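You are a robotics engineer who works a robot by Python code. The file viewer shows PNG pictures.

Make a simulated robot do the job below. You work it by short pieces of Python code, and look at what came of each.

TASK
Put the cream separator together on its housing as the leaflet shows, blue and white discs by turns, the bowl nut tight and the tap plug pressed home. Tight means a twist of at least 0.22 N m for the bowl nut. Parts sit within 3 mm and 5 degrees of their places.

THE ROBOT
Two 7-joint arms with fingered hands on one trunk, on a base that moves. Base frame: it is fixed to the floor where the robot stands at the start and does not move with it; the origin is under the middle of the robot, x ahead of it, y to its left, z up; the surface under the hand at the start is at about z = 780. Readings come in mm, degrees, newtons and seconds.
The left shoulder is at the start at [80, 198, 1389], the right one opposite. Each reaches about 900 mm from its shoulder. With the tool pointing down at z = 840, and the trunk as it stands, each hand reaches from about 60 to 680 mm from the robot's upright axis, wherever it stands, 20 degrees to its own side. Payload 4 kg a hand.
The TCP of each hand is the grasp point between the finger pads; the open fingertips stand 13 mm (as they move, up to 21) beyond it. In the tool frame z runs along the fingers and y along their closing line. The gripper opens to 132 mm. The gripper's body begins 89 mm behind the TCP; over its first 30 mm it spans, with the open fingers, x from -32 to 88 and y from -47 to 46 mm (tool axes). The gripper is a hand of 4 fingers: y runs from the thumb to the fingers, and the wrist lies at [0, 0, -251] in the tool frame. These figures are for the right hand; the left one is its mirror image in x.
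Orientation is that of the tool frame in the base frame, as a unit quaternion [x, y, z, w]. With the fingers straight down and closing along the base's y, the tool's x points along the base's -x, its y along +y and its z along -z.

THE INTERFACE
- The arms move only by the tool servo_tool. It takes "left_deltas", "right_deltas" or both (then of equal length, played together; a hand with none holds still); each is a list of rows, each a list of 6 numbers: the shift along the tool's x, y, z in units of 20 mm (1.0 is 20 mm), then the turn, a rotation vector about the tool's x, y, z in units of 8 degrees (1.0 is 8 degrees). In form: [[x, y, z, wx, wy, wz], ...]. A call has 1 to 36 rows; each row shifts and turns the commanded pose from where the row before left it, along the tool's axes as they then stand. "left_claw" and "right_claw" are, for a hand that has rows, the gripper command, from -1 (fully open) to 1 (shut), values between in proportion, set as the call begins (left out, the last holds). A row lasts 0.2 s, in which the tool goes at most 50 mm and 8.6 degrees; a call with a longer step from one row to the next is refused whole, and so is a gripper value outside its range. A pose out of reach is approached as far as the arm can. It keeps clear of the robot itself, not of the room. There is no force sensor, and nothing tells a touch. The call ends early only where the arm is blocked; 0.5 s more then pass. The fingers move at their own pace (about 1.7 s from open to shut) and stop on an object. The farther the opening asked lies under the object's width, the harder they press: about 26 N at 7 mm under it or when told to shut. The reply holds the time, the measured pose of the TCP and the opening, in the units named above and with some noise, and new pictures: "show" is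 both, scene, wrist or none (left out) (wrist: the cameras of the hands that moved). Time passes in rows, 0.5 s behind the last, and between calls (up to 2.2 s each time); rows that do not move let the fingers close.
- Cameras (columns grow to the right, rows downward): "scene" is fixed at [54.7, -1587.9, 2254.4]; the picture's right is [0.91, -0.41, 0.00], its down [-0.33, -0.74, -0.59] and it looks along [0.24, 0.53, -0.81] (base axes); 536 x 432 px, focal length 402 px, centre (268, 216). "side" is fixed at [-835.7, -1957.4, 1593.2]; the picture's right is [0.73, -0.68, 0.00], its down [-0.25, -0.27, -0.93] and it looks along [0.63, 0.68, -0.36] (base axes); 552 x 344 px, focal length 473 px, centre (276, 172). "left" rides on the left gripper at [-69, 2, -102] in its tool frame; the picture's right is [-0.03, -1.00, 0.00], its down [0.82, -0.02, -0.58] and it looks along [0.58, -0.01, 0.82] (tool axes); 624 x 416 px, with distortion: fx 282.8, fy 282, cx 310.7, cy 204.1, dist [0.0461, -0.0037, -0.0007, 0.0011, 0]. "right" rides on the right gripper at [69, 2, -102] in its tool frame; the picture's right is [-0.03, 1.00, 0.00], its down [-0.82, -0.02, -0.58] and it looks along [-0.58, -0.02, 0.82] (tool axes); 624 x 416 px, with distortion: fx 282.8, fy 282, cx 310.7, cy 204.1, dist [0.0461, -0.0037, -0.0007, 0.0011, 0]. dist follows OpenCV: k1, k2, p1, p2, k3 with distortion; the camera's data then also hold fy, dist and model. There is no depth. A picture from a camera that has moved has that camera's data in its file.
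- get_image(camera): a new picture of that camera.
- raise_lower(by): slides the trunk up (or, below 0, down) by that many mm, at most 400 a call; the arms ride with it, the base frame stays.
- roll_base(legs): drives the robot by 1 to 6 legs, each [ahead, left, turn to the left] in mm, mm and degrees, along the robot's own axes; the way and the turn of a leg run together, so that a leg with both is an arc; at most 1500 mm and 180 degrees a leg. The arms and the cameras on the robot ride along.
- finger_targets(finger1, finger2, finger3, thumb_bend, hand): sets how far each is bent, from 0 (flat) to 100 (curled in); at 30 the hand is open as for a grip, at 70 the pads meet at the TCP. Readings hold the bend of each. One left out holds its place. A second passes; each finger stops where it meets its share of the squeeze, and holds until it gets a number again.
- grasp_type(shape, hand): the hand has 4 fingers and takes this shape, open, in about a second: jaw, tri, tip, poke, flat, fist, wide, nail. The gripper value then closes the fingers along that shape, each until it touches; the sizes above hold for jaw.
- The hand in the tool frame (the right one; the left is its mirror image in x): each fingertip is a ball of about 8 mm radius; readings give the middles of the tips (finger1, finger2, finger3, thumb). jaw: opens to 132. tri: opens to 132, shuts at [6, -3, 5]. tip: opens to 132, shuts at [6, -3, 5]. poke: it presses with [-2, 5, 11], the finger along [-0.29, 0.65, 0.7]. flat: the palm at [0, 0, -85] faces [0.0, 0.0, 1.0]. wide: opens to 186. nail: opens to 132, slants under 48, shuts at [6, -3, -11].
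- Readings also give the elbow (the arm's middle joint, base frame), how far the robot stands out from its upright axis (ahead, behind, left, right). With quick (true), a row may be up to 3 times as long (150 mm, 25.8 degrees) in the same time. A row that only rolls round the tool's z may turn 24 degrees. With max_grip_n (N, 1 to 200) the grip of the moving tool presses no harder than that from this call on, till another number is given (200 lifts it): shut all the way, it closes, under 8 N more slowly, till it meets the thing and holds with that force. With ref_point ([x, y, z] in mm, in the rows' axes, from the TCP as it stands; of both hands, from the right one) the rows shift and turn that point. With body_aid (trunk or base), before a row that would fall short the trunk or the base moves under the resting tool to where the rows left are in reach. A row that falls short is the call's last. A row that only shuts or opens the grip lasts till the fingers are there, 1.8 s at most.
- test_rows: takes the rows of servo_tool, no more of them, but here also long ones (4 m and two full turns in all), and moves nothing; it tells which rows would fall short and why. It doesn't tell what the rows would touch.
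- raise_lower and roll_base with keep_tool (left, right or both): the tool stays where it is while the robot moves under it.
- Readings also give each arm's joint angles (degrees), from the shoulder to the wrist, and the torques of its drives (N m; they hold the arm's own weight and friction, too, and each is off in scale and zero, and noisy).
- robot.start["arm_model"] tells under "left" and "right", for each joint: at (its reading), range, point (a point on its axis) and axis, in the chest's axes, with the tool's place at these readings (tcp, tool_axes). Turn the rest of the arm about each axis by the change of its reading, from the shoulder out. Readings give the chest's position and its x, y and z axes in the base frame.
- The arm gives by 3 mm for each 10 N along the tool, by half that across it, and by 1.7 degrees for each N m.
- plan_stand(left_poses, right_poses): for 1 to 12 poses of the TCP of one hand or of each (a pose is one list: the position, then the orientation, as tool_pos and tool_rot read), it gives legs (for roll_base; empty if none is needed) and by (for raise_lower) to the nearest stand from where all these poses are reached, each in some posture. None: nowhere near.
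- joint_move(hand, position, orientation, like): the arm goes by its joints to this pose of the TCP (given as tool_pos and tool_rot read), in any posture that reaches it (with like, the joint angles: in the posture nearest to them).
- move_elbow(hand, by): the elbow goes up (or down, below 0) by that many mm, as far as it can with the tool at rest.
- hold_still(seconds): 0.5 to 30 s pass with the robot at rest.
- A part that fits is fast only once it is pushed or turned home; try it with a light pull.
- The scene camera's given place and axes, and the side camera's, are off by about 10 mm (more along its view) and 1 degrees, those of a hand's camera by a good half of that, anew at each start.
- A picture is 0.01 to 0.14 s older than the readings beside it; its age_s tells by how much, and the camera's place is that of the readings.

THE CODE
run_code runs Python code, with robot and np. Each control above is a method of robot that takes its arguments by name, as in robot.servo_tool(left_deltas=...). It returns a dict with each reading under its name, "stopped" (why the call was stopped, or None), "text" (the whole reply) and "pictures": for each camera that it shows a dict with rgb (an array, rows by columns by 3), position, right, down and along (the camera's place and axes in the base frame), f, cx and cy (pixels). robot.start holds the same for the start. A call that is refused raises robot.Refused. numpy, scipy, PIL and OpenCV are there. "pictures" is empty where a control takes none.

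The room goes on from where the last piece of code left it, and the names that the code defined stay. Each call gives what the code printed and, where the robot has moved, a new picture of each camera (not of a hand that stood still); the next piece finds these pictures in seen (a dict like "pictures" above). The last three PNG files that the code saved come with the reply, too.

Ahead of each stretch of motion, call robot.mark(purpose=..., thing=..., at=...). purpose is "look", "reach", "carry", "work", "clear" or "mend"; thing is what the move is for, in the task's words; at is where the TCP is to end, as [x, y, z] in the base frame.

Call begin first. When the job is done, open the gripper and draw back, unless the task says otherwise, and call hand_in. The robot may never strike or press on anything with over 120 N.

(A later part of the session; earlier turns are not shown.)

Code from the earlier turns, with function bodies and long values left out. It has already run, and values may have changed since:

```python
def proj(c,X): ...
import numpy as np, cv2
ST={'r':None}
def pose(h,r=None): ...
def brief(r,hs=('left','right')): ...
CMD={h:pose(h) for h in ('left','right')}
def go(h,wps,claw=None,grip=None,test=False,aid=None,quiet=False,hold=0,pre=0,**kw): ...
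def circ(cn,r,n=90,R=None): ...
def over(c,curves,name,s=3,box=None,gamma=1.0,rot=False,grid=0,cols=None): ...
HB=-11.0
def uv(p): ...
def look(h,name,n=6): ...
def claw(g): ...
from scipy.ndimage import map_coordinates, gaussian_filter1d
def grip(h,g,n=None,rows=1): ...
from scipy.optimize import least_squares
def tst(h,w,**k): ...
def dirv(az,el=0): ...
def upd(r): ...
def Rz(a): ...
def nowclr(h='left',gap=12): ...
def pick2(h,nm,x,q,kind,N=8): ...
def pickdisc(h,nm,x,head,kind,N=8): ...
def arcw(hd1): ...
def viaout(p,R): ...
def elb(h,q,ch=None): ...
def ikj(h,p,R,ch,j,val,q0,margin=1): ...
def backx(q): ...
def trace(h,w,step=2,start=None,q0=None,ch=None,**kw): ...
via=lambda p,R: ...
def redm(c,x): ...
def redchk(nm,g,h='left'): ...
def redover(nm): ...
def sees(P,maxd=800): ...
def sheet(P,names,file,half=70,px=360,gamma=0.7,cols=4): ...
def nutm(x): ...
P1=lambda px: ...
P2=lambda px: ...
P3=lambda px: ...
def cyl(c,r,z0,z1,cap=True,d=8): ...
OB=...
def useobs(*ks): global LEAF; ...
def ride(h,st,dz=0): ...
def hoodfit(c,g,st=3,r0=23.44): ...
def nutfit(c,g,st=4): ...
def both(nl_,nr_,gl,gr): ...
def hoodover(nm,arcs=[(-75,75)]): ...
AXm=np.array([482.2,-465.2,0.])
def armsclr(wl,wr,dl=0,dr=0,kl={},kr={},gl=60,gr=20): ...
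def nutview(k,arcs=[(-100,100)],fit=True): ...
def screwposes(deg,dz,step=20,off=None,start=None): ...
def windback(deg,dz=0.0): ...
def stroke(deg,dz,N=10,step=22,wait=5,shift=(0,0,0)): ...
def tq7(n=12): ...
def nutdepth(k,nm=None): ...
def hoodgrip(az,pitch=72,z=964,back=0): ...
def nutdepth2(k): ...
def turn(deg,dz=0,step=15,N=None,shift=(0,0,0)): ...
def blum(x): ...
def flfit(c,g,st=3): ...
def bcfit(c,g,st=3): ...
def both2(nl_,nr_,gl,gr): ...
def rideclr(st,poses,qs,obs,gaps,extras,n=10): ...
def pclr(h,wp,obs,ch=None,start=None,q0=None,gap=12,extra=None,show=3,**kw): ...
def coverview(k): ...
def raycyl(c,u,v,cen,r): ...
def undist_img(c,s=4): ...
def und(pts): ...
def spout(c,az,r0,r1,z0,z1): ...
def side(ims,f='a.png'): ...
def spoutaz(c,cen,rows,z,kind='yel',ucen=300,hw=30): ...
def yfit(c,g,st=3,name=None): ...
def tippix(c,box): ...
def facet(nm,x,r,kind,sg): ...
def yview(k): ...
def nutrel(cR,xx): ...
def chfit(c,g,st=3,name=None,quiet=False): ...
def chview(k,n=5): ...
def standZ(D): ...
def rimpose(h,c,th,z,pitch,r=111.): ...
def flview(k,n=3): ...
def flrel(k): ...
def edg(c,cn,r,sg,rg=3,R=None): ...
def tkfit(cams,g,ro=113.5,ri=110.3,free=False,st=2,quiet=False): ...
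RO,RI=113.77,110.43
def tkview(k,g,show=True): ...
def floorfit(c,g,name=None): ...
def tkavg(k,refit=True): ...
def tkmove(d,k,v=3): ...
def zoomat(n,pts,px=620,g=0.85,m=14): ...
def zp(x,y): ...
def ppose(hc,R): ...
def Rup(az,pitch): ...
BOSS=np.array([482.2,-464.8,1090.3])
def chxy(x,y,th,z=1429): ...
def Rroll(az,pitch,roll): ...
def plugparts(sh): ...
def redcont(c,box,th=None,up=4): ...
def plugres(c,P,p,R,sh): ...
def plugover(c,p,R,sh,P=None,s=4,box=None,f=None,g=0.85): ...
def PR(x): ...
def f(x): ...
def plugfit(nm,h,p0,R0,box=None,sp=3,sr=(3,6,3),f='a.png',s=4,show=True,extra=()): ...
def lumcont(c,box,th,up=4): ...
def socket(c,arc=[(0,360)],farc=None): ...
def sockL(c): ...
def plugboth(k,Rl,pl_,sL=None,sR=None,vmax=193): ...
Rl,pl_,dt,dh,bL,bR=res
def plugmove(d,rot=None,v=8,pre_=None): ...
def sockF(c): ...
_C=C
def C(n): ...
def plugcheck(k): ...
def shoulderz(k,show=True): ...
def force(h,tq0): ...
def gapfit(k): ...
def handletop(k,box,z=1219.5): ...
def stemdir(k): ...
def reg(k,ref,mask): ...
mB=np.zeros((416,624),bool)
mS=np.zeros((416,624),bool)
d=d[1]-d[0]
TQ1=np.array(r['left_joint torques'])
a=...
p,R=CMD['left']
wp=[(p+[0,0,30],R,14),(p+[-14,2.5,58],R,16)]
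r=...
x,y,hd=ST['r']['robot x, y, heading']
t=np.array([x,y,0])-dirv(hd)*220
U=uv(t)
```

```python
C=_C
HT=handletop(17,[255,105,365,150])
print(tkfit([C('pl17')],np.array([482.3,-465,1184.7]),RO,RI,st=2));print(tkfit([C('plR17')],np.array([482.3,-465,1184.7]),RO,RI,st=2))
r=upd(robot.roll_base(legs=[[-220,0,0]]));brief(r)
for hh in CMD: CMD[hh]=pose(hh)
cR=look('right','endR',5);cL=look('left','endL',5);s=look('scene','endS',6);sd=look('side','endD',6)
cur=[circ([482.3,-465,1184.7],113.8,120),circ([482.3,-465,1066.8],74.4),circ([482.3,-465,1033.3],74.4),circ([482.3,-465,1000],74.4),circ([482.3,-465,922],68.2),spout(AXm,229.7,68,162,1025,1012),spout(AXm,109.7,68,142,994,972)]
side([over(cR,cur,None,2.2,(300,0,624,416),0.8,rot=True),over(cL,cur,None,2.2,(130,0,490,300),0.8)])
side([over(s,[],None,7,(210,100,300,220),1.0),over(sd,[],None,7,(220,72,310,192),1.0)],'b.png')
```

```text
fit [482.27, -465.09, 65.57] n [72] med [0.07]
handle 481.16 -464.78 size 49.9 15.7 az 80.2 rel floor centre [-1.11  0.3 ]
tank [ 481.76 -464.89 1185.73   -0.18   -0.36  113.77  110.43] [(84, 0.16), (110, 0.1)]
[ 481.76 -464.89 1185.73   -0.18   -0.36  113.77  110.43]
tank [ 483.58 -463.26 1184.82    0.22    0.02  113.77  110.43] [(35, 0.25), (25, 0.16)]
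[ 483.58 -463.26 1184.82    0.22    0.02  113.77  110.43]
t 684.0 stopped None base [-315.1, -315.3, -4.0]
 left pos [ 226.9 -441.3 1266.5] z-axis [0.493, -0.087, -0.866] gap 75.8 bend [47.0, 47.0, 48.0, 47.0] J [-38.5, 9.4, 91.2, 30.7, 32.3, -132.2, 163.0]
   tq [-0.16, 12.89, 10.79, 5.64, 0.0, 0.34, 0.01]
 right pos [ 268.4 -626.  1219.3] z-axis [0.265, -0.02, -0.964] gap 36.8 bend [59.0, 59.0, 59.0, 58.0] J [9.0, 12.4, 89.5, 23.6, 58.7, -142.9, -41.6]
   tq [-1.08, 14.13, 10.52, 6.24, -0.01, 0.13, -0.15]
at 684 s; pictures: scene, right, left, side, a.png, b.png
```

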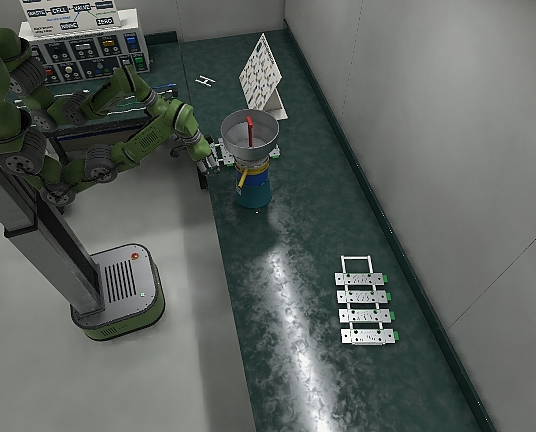

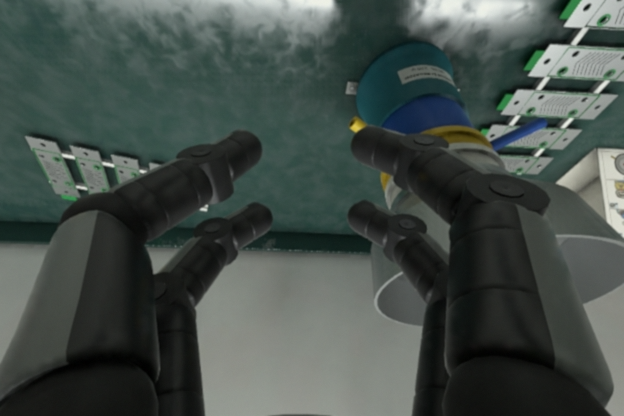

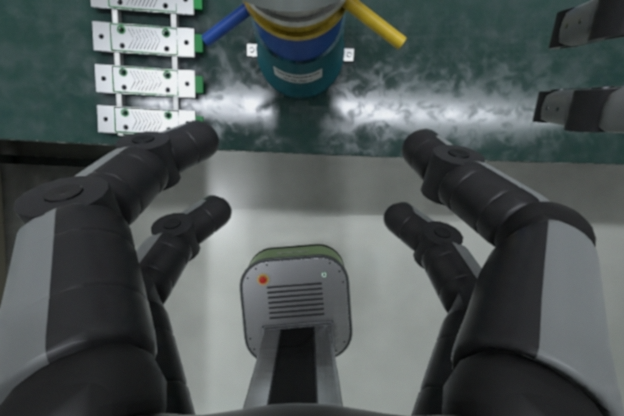

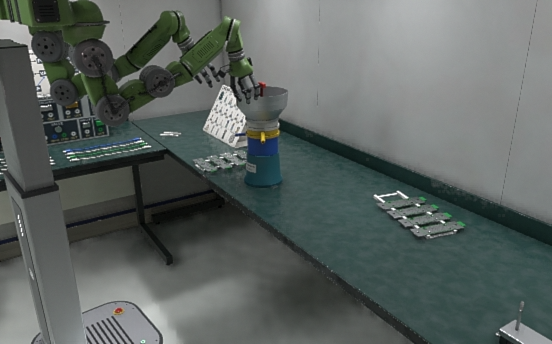

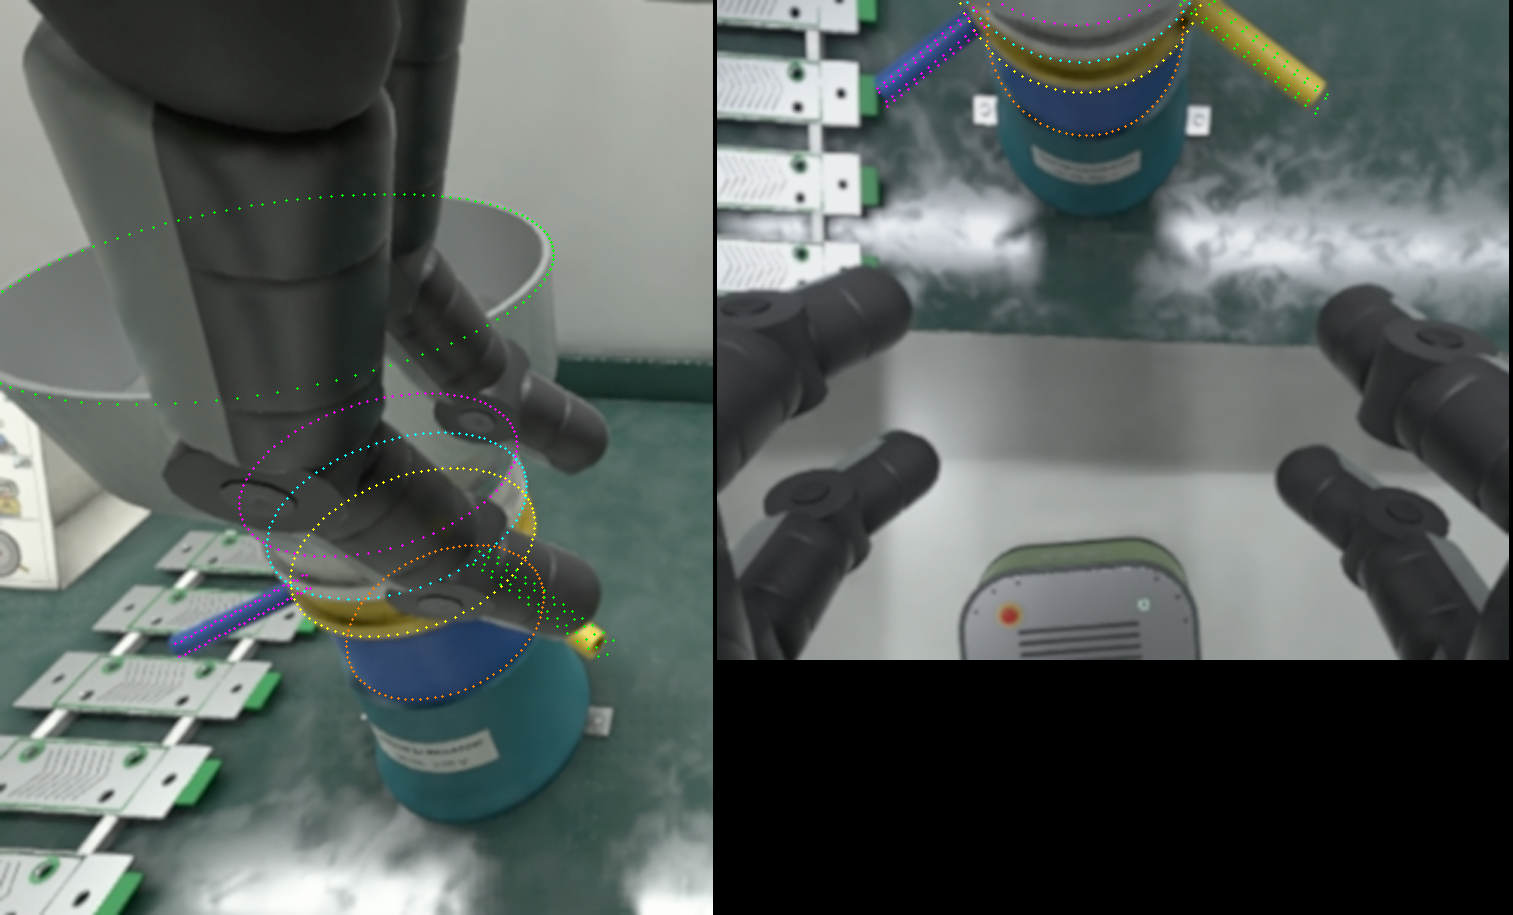

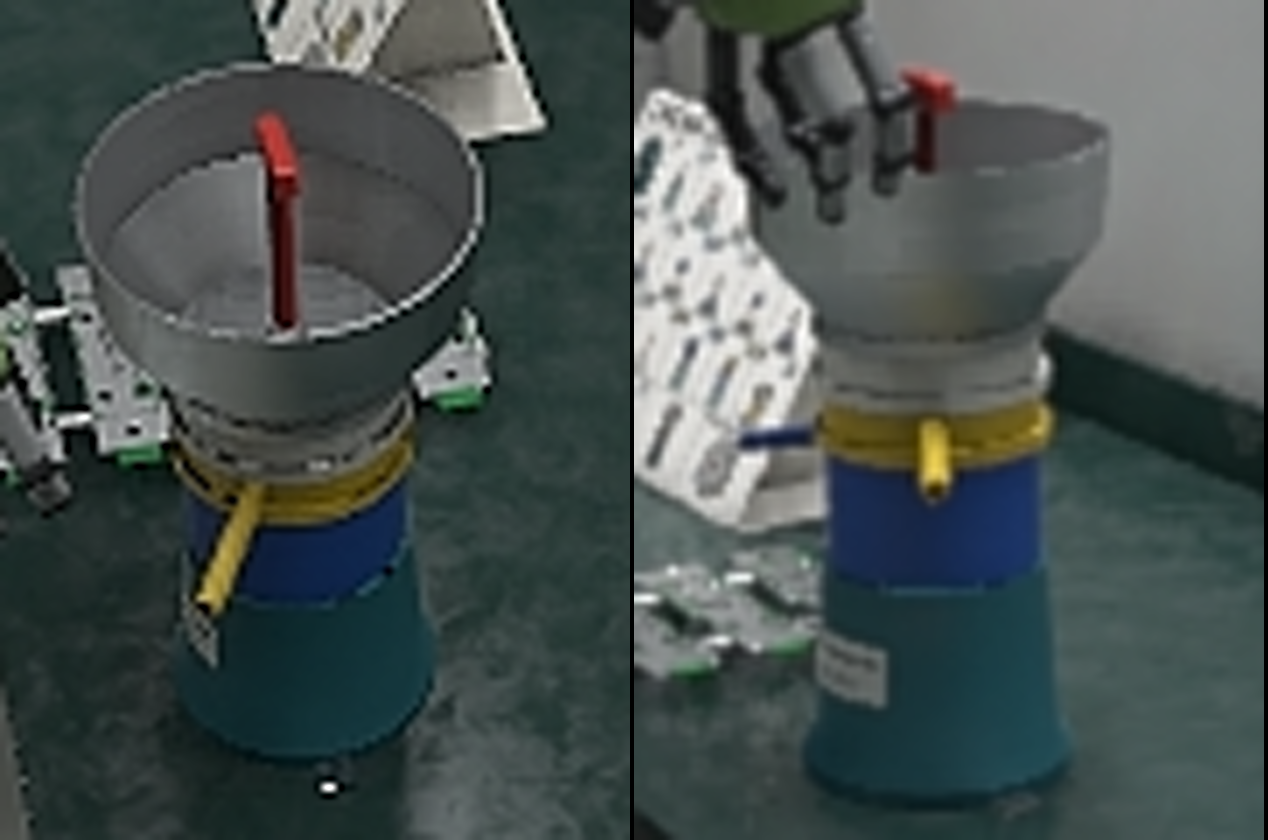

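```python
def U8(n): return np.asarray(C(n)['rgb'],np.uint8)
side([cv2.resize(U8(n),None,fx=1.6,fy=1.6,interpolation=cv2.INTER_CUBIC) for n in ('scene0','endS')])
side([cv2.resize(U8(n),None,fx=1.6,fy=1.6,interpolation=cv2.INTER_CUBIC) for n in ('side0','endD')],'b.png')
```

```text
at 684 s; pictures: a.png, b.png
```

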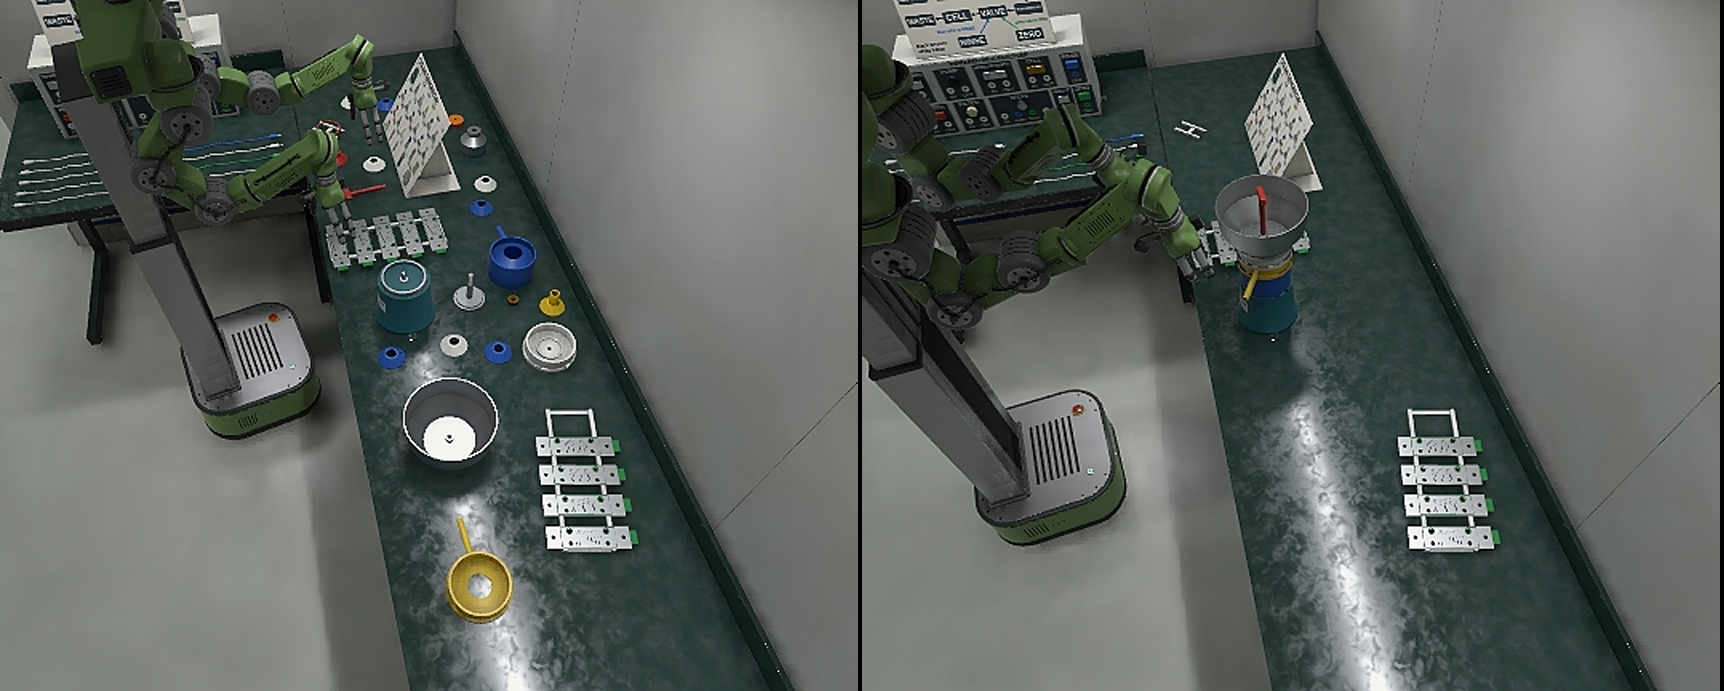

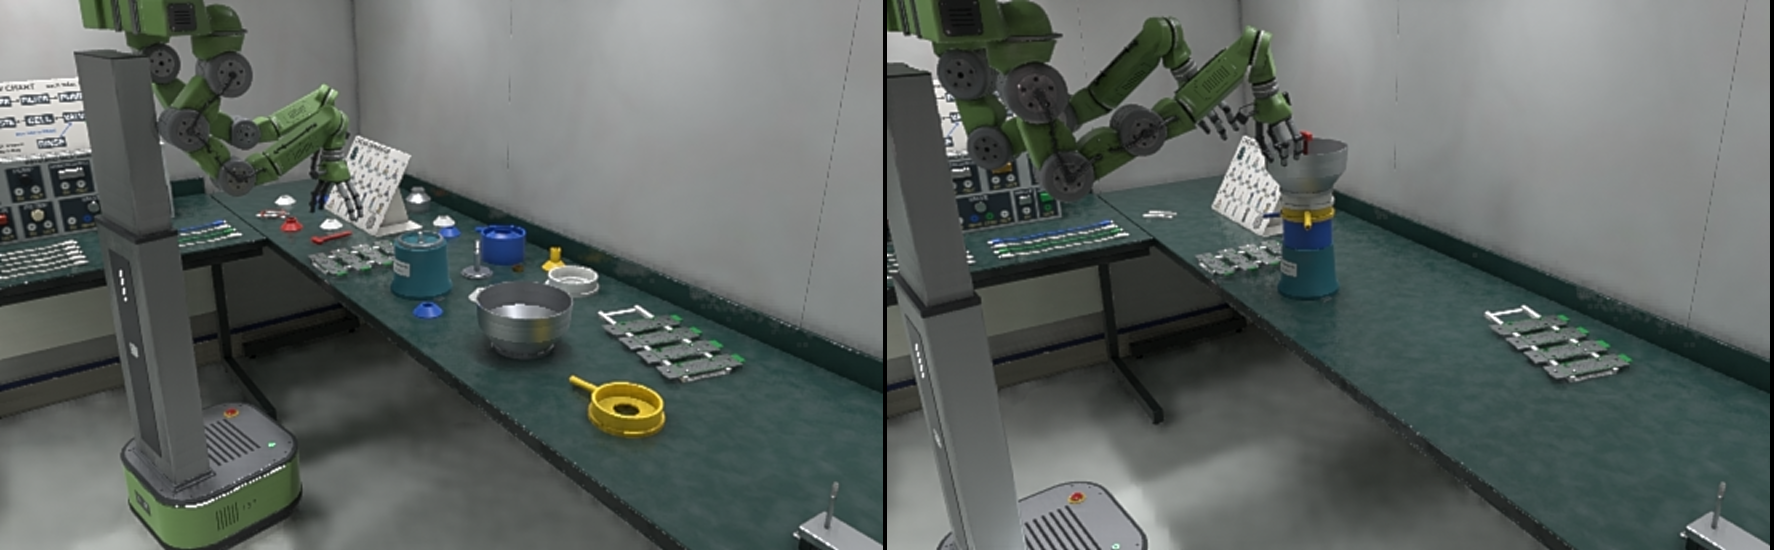

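Request:
hand_in()

```text
Handed in.
```

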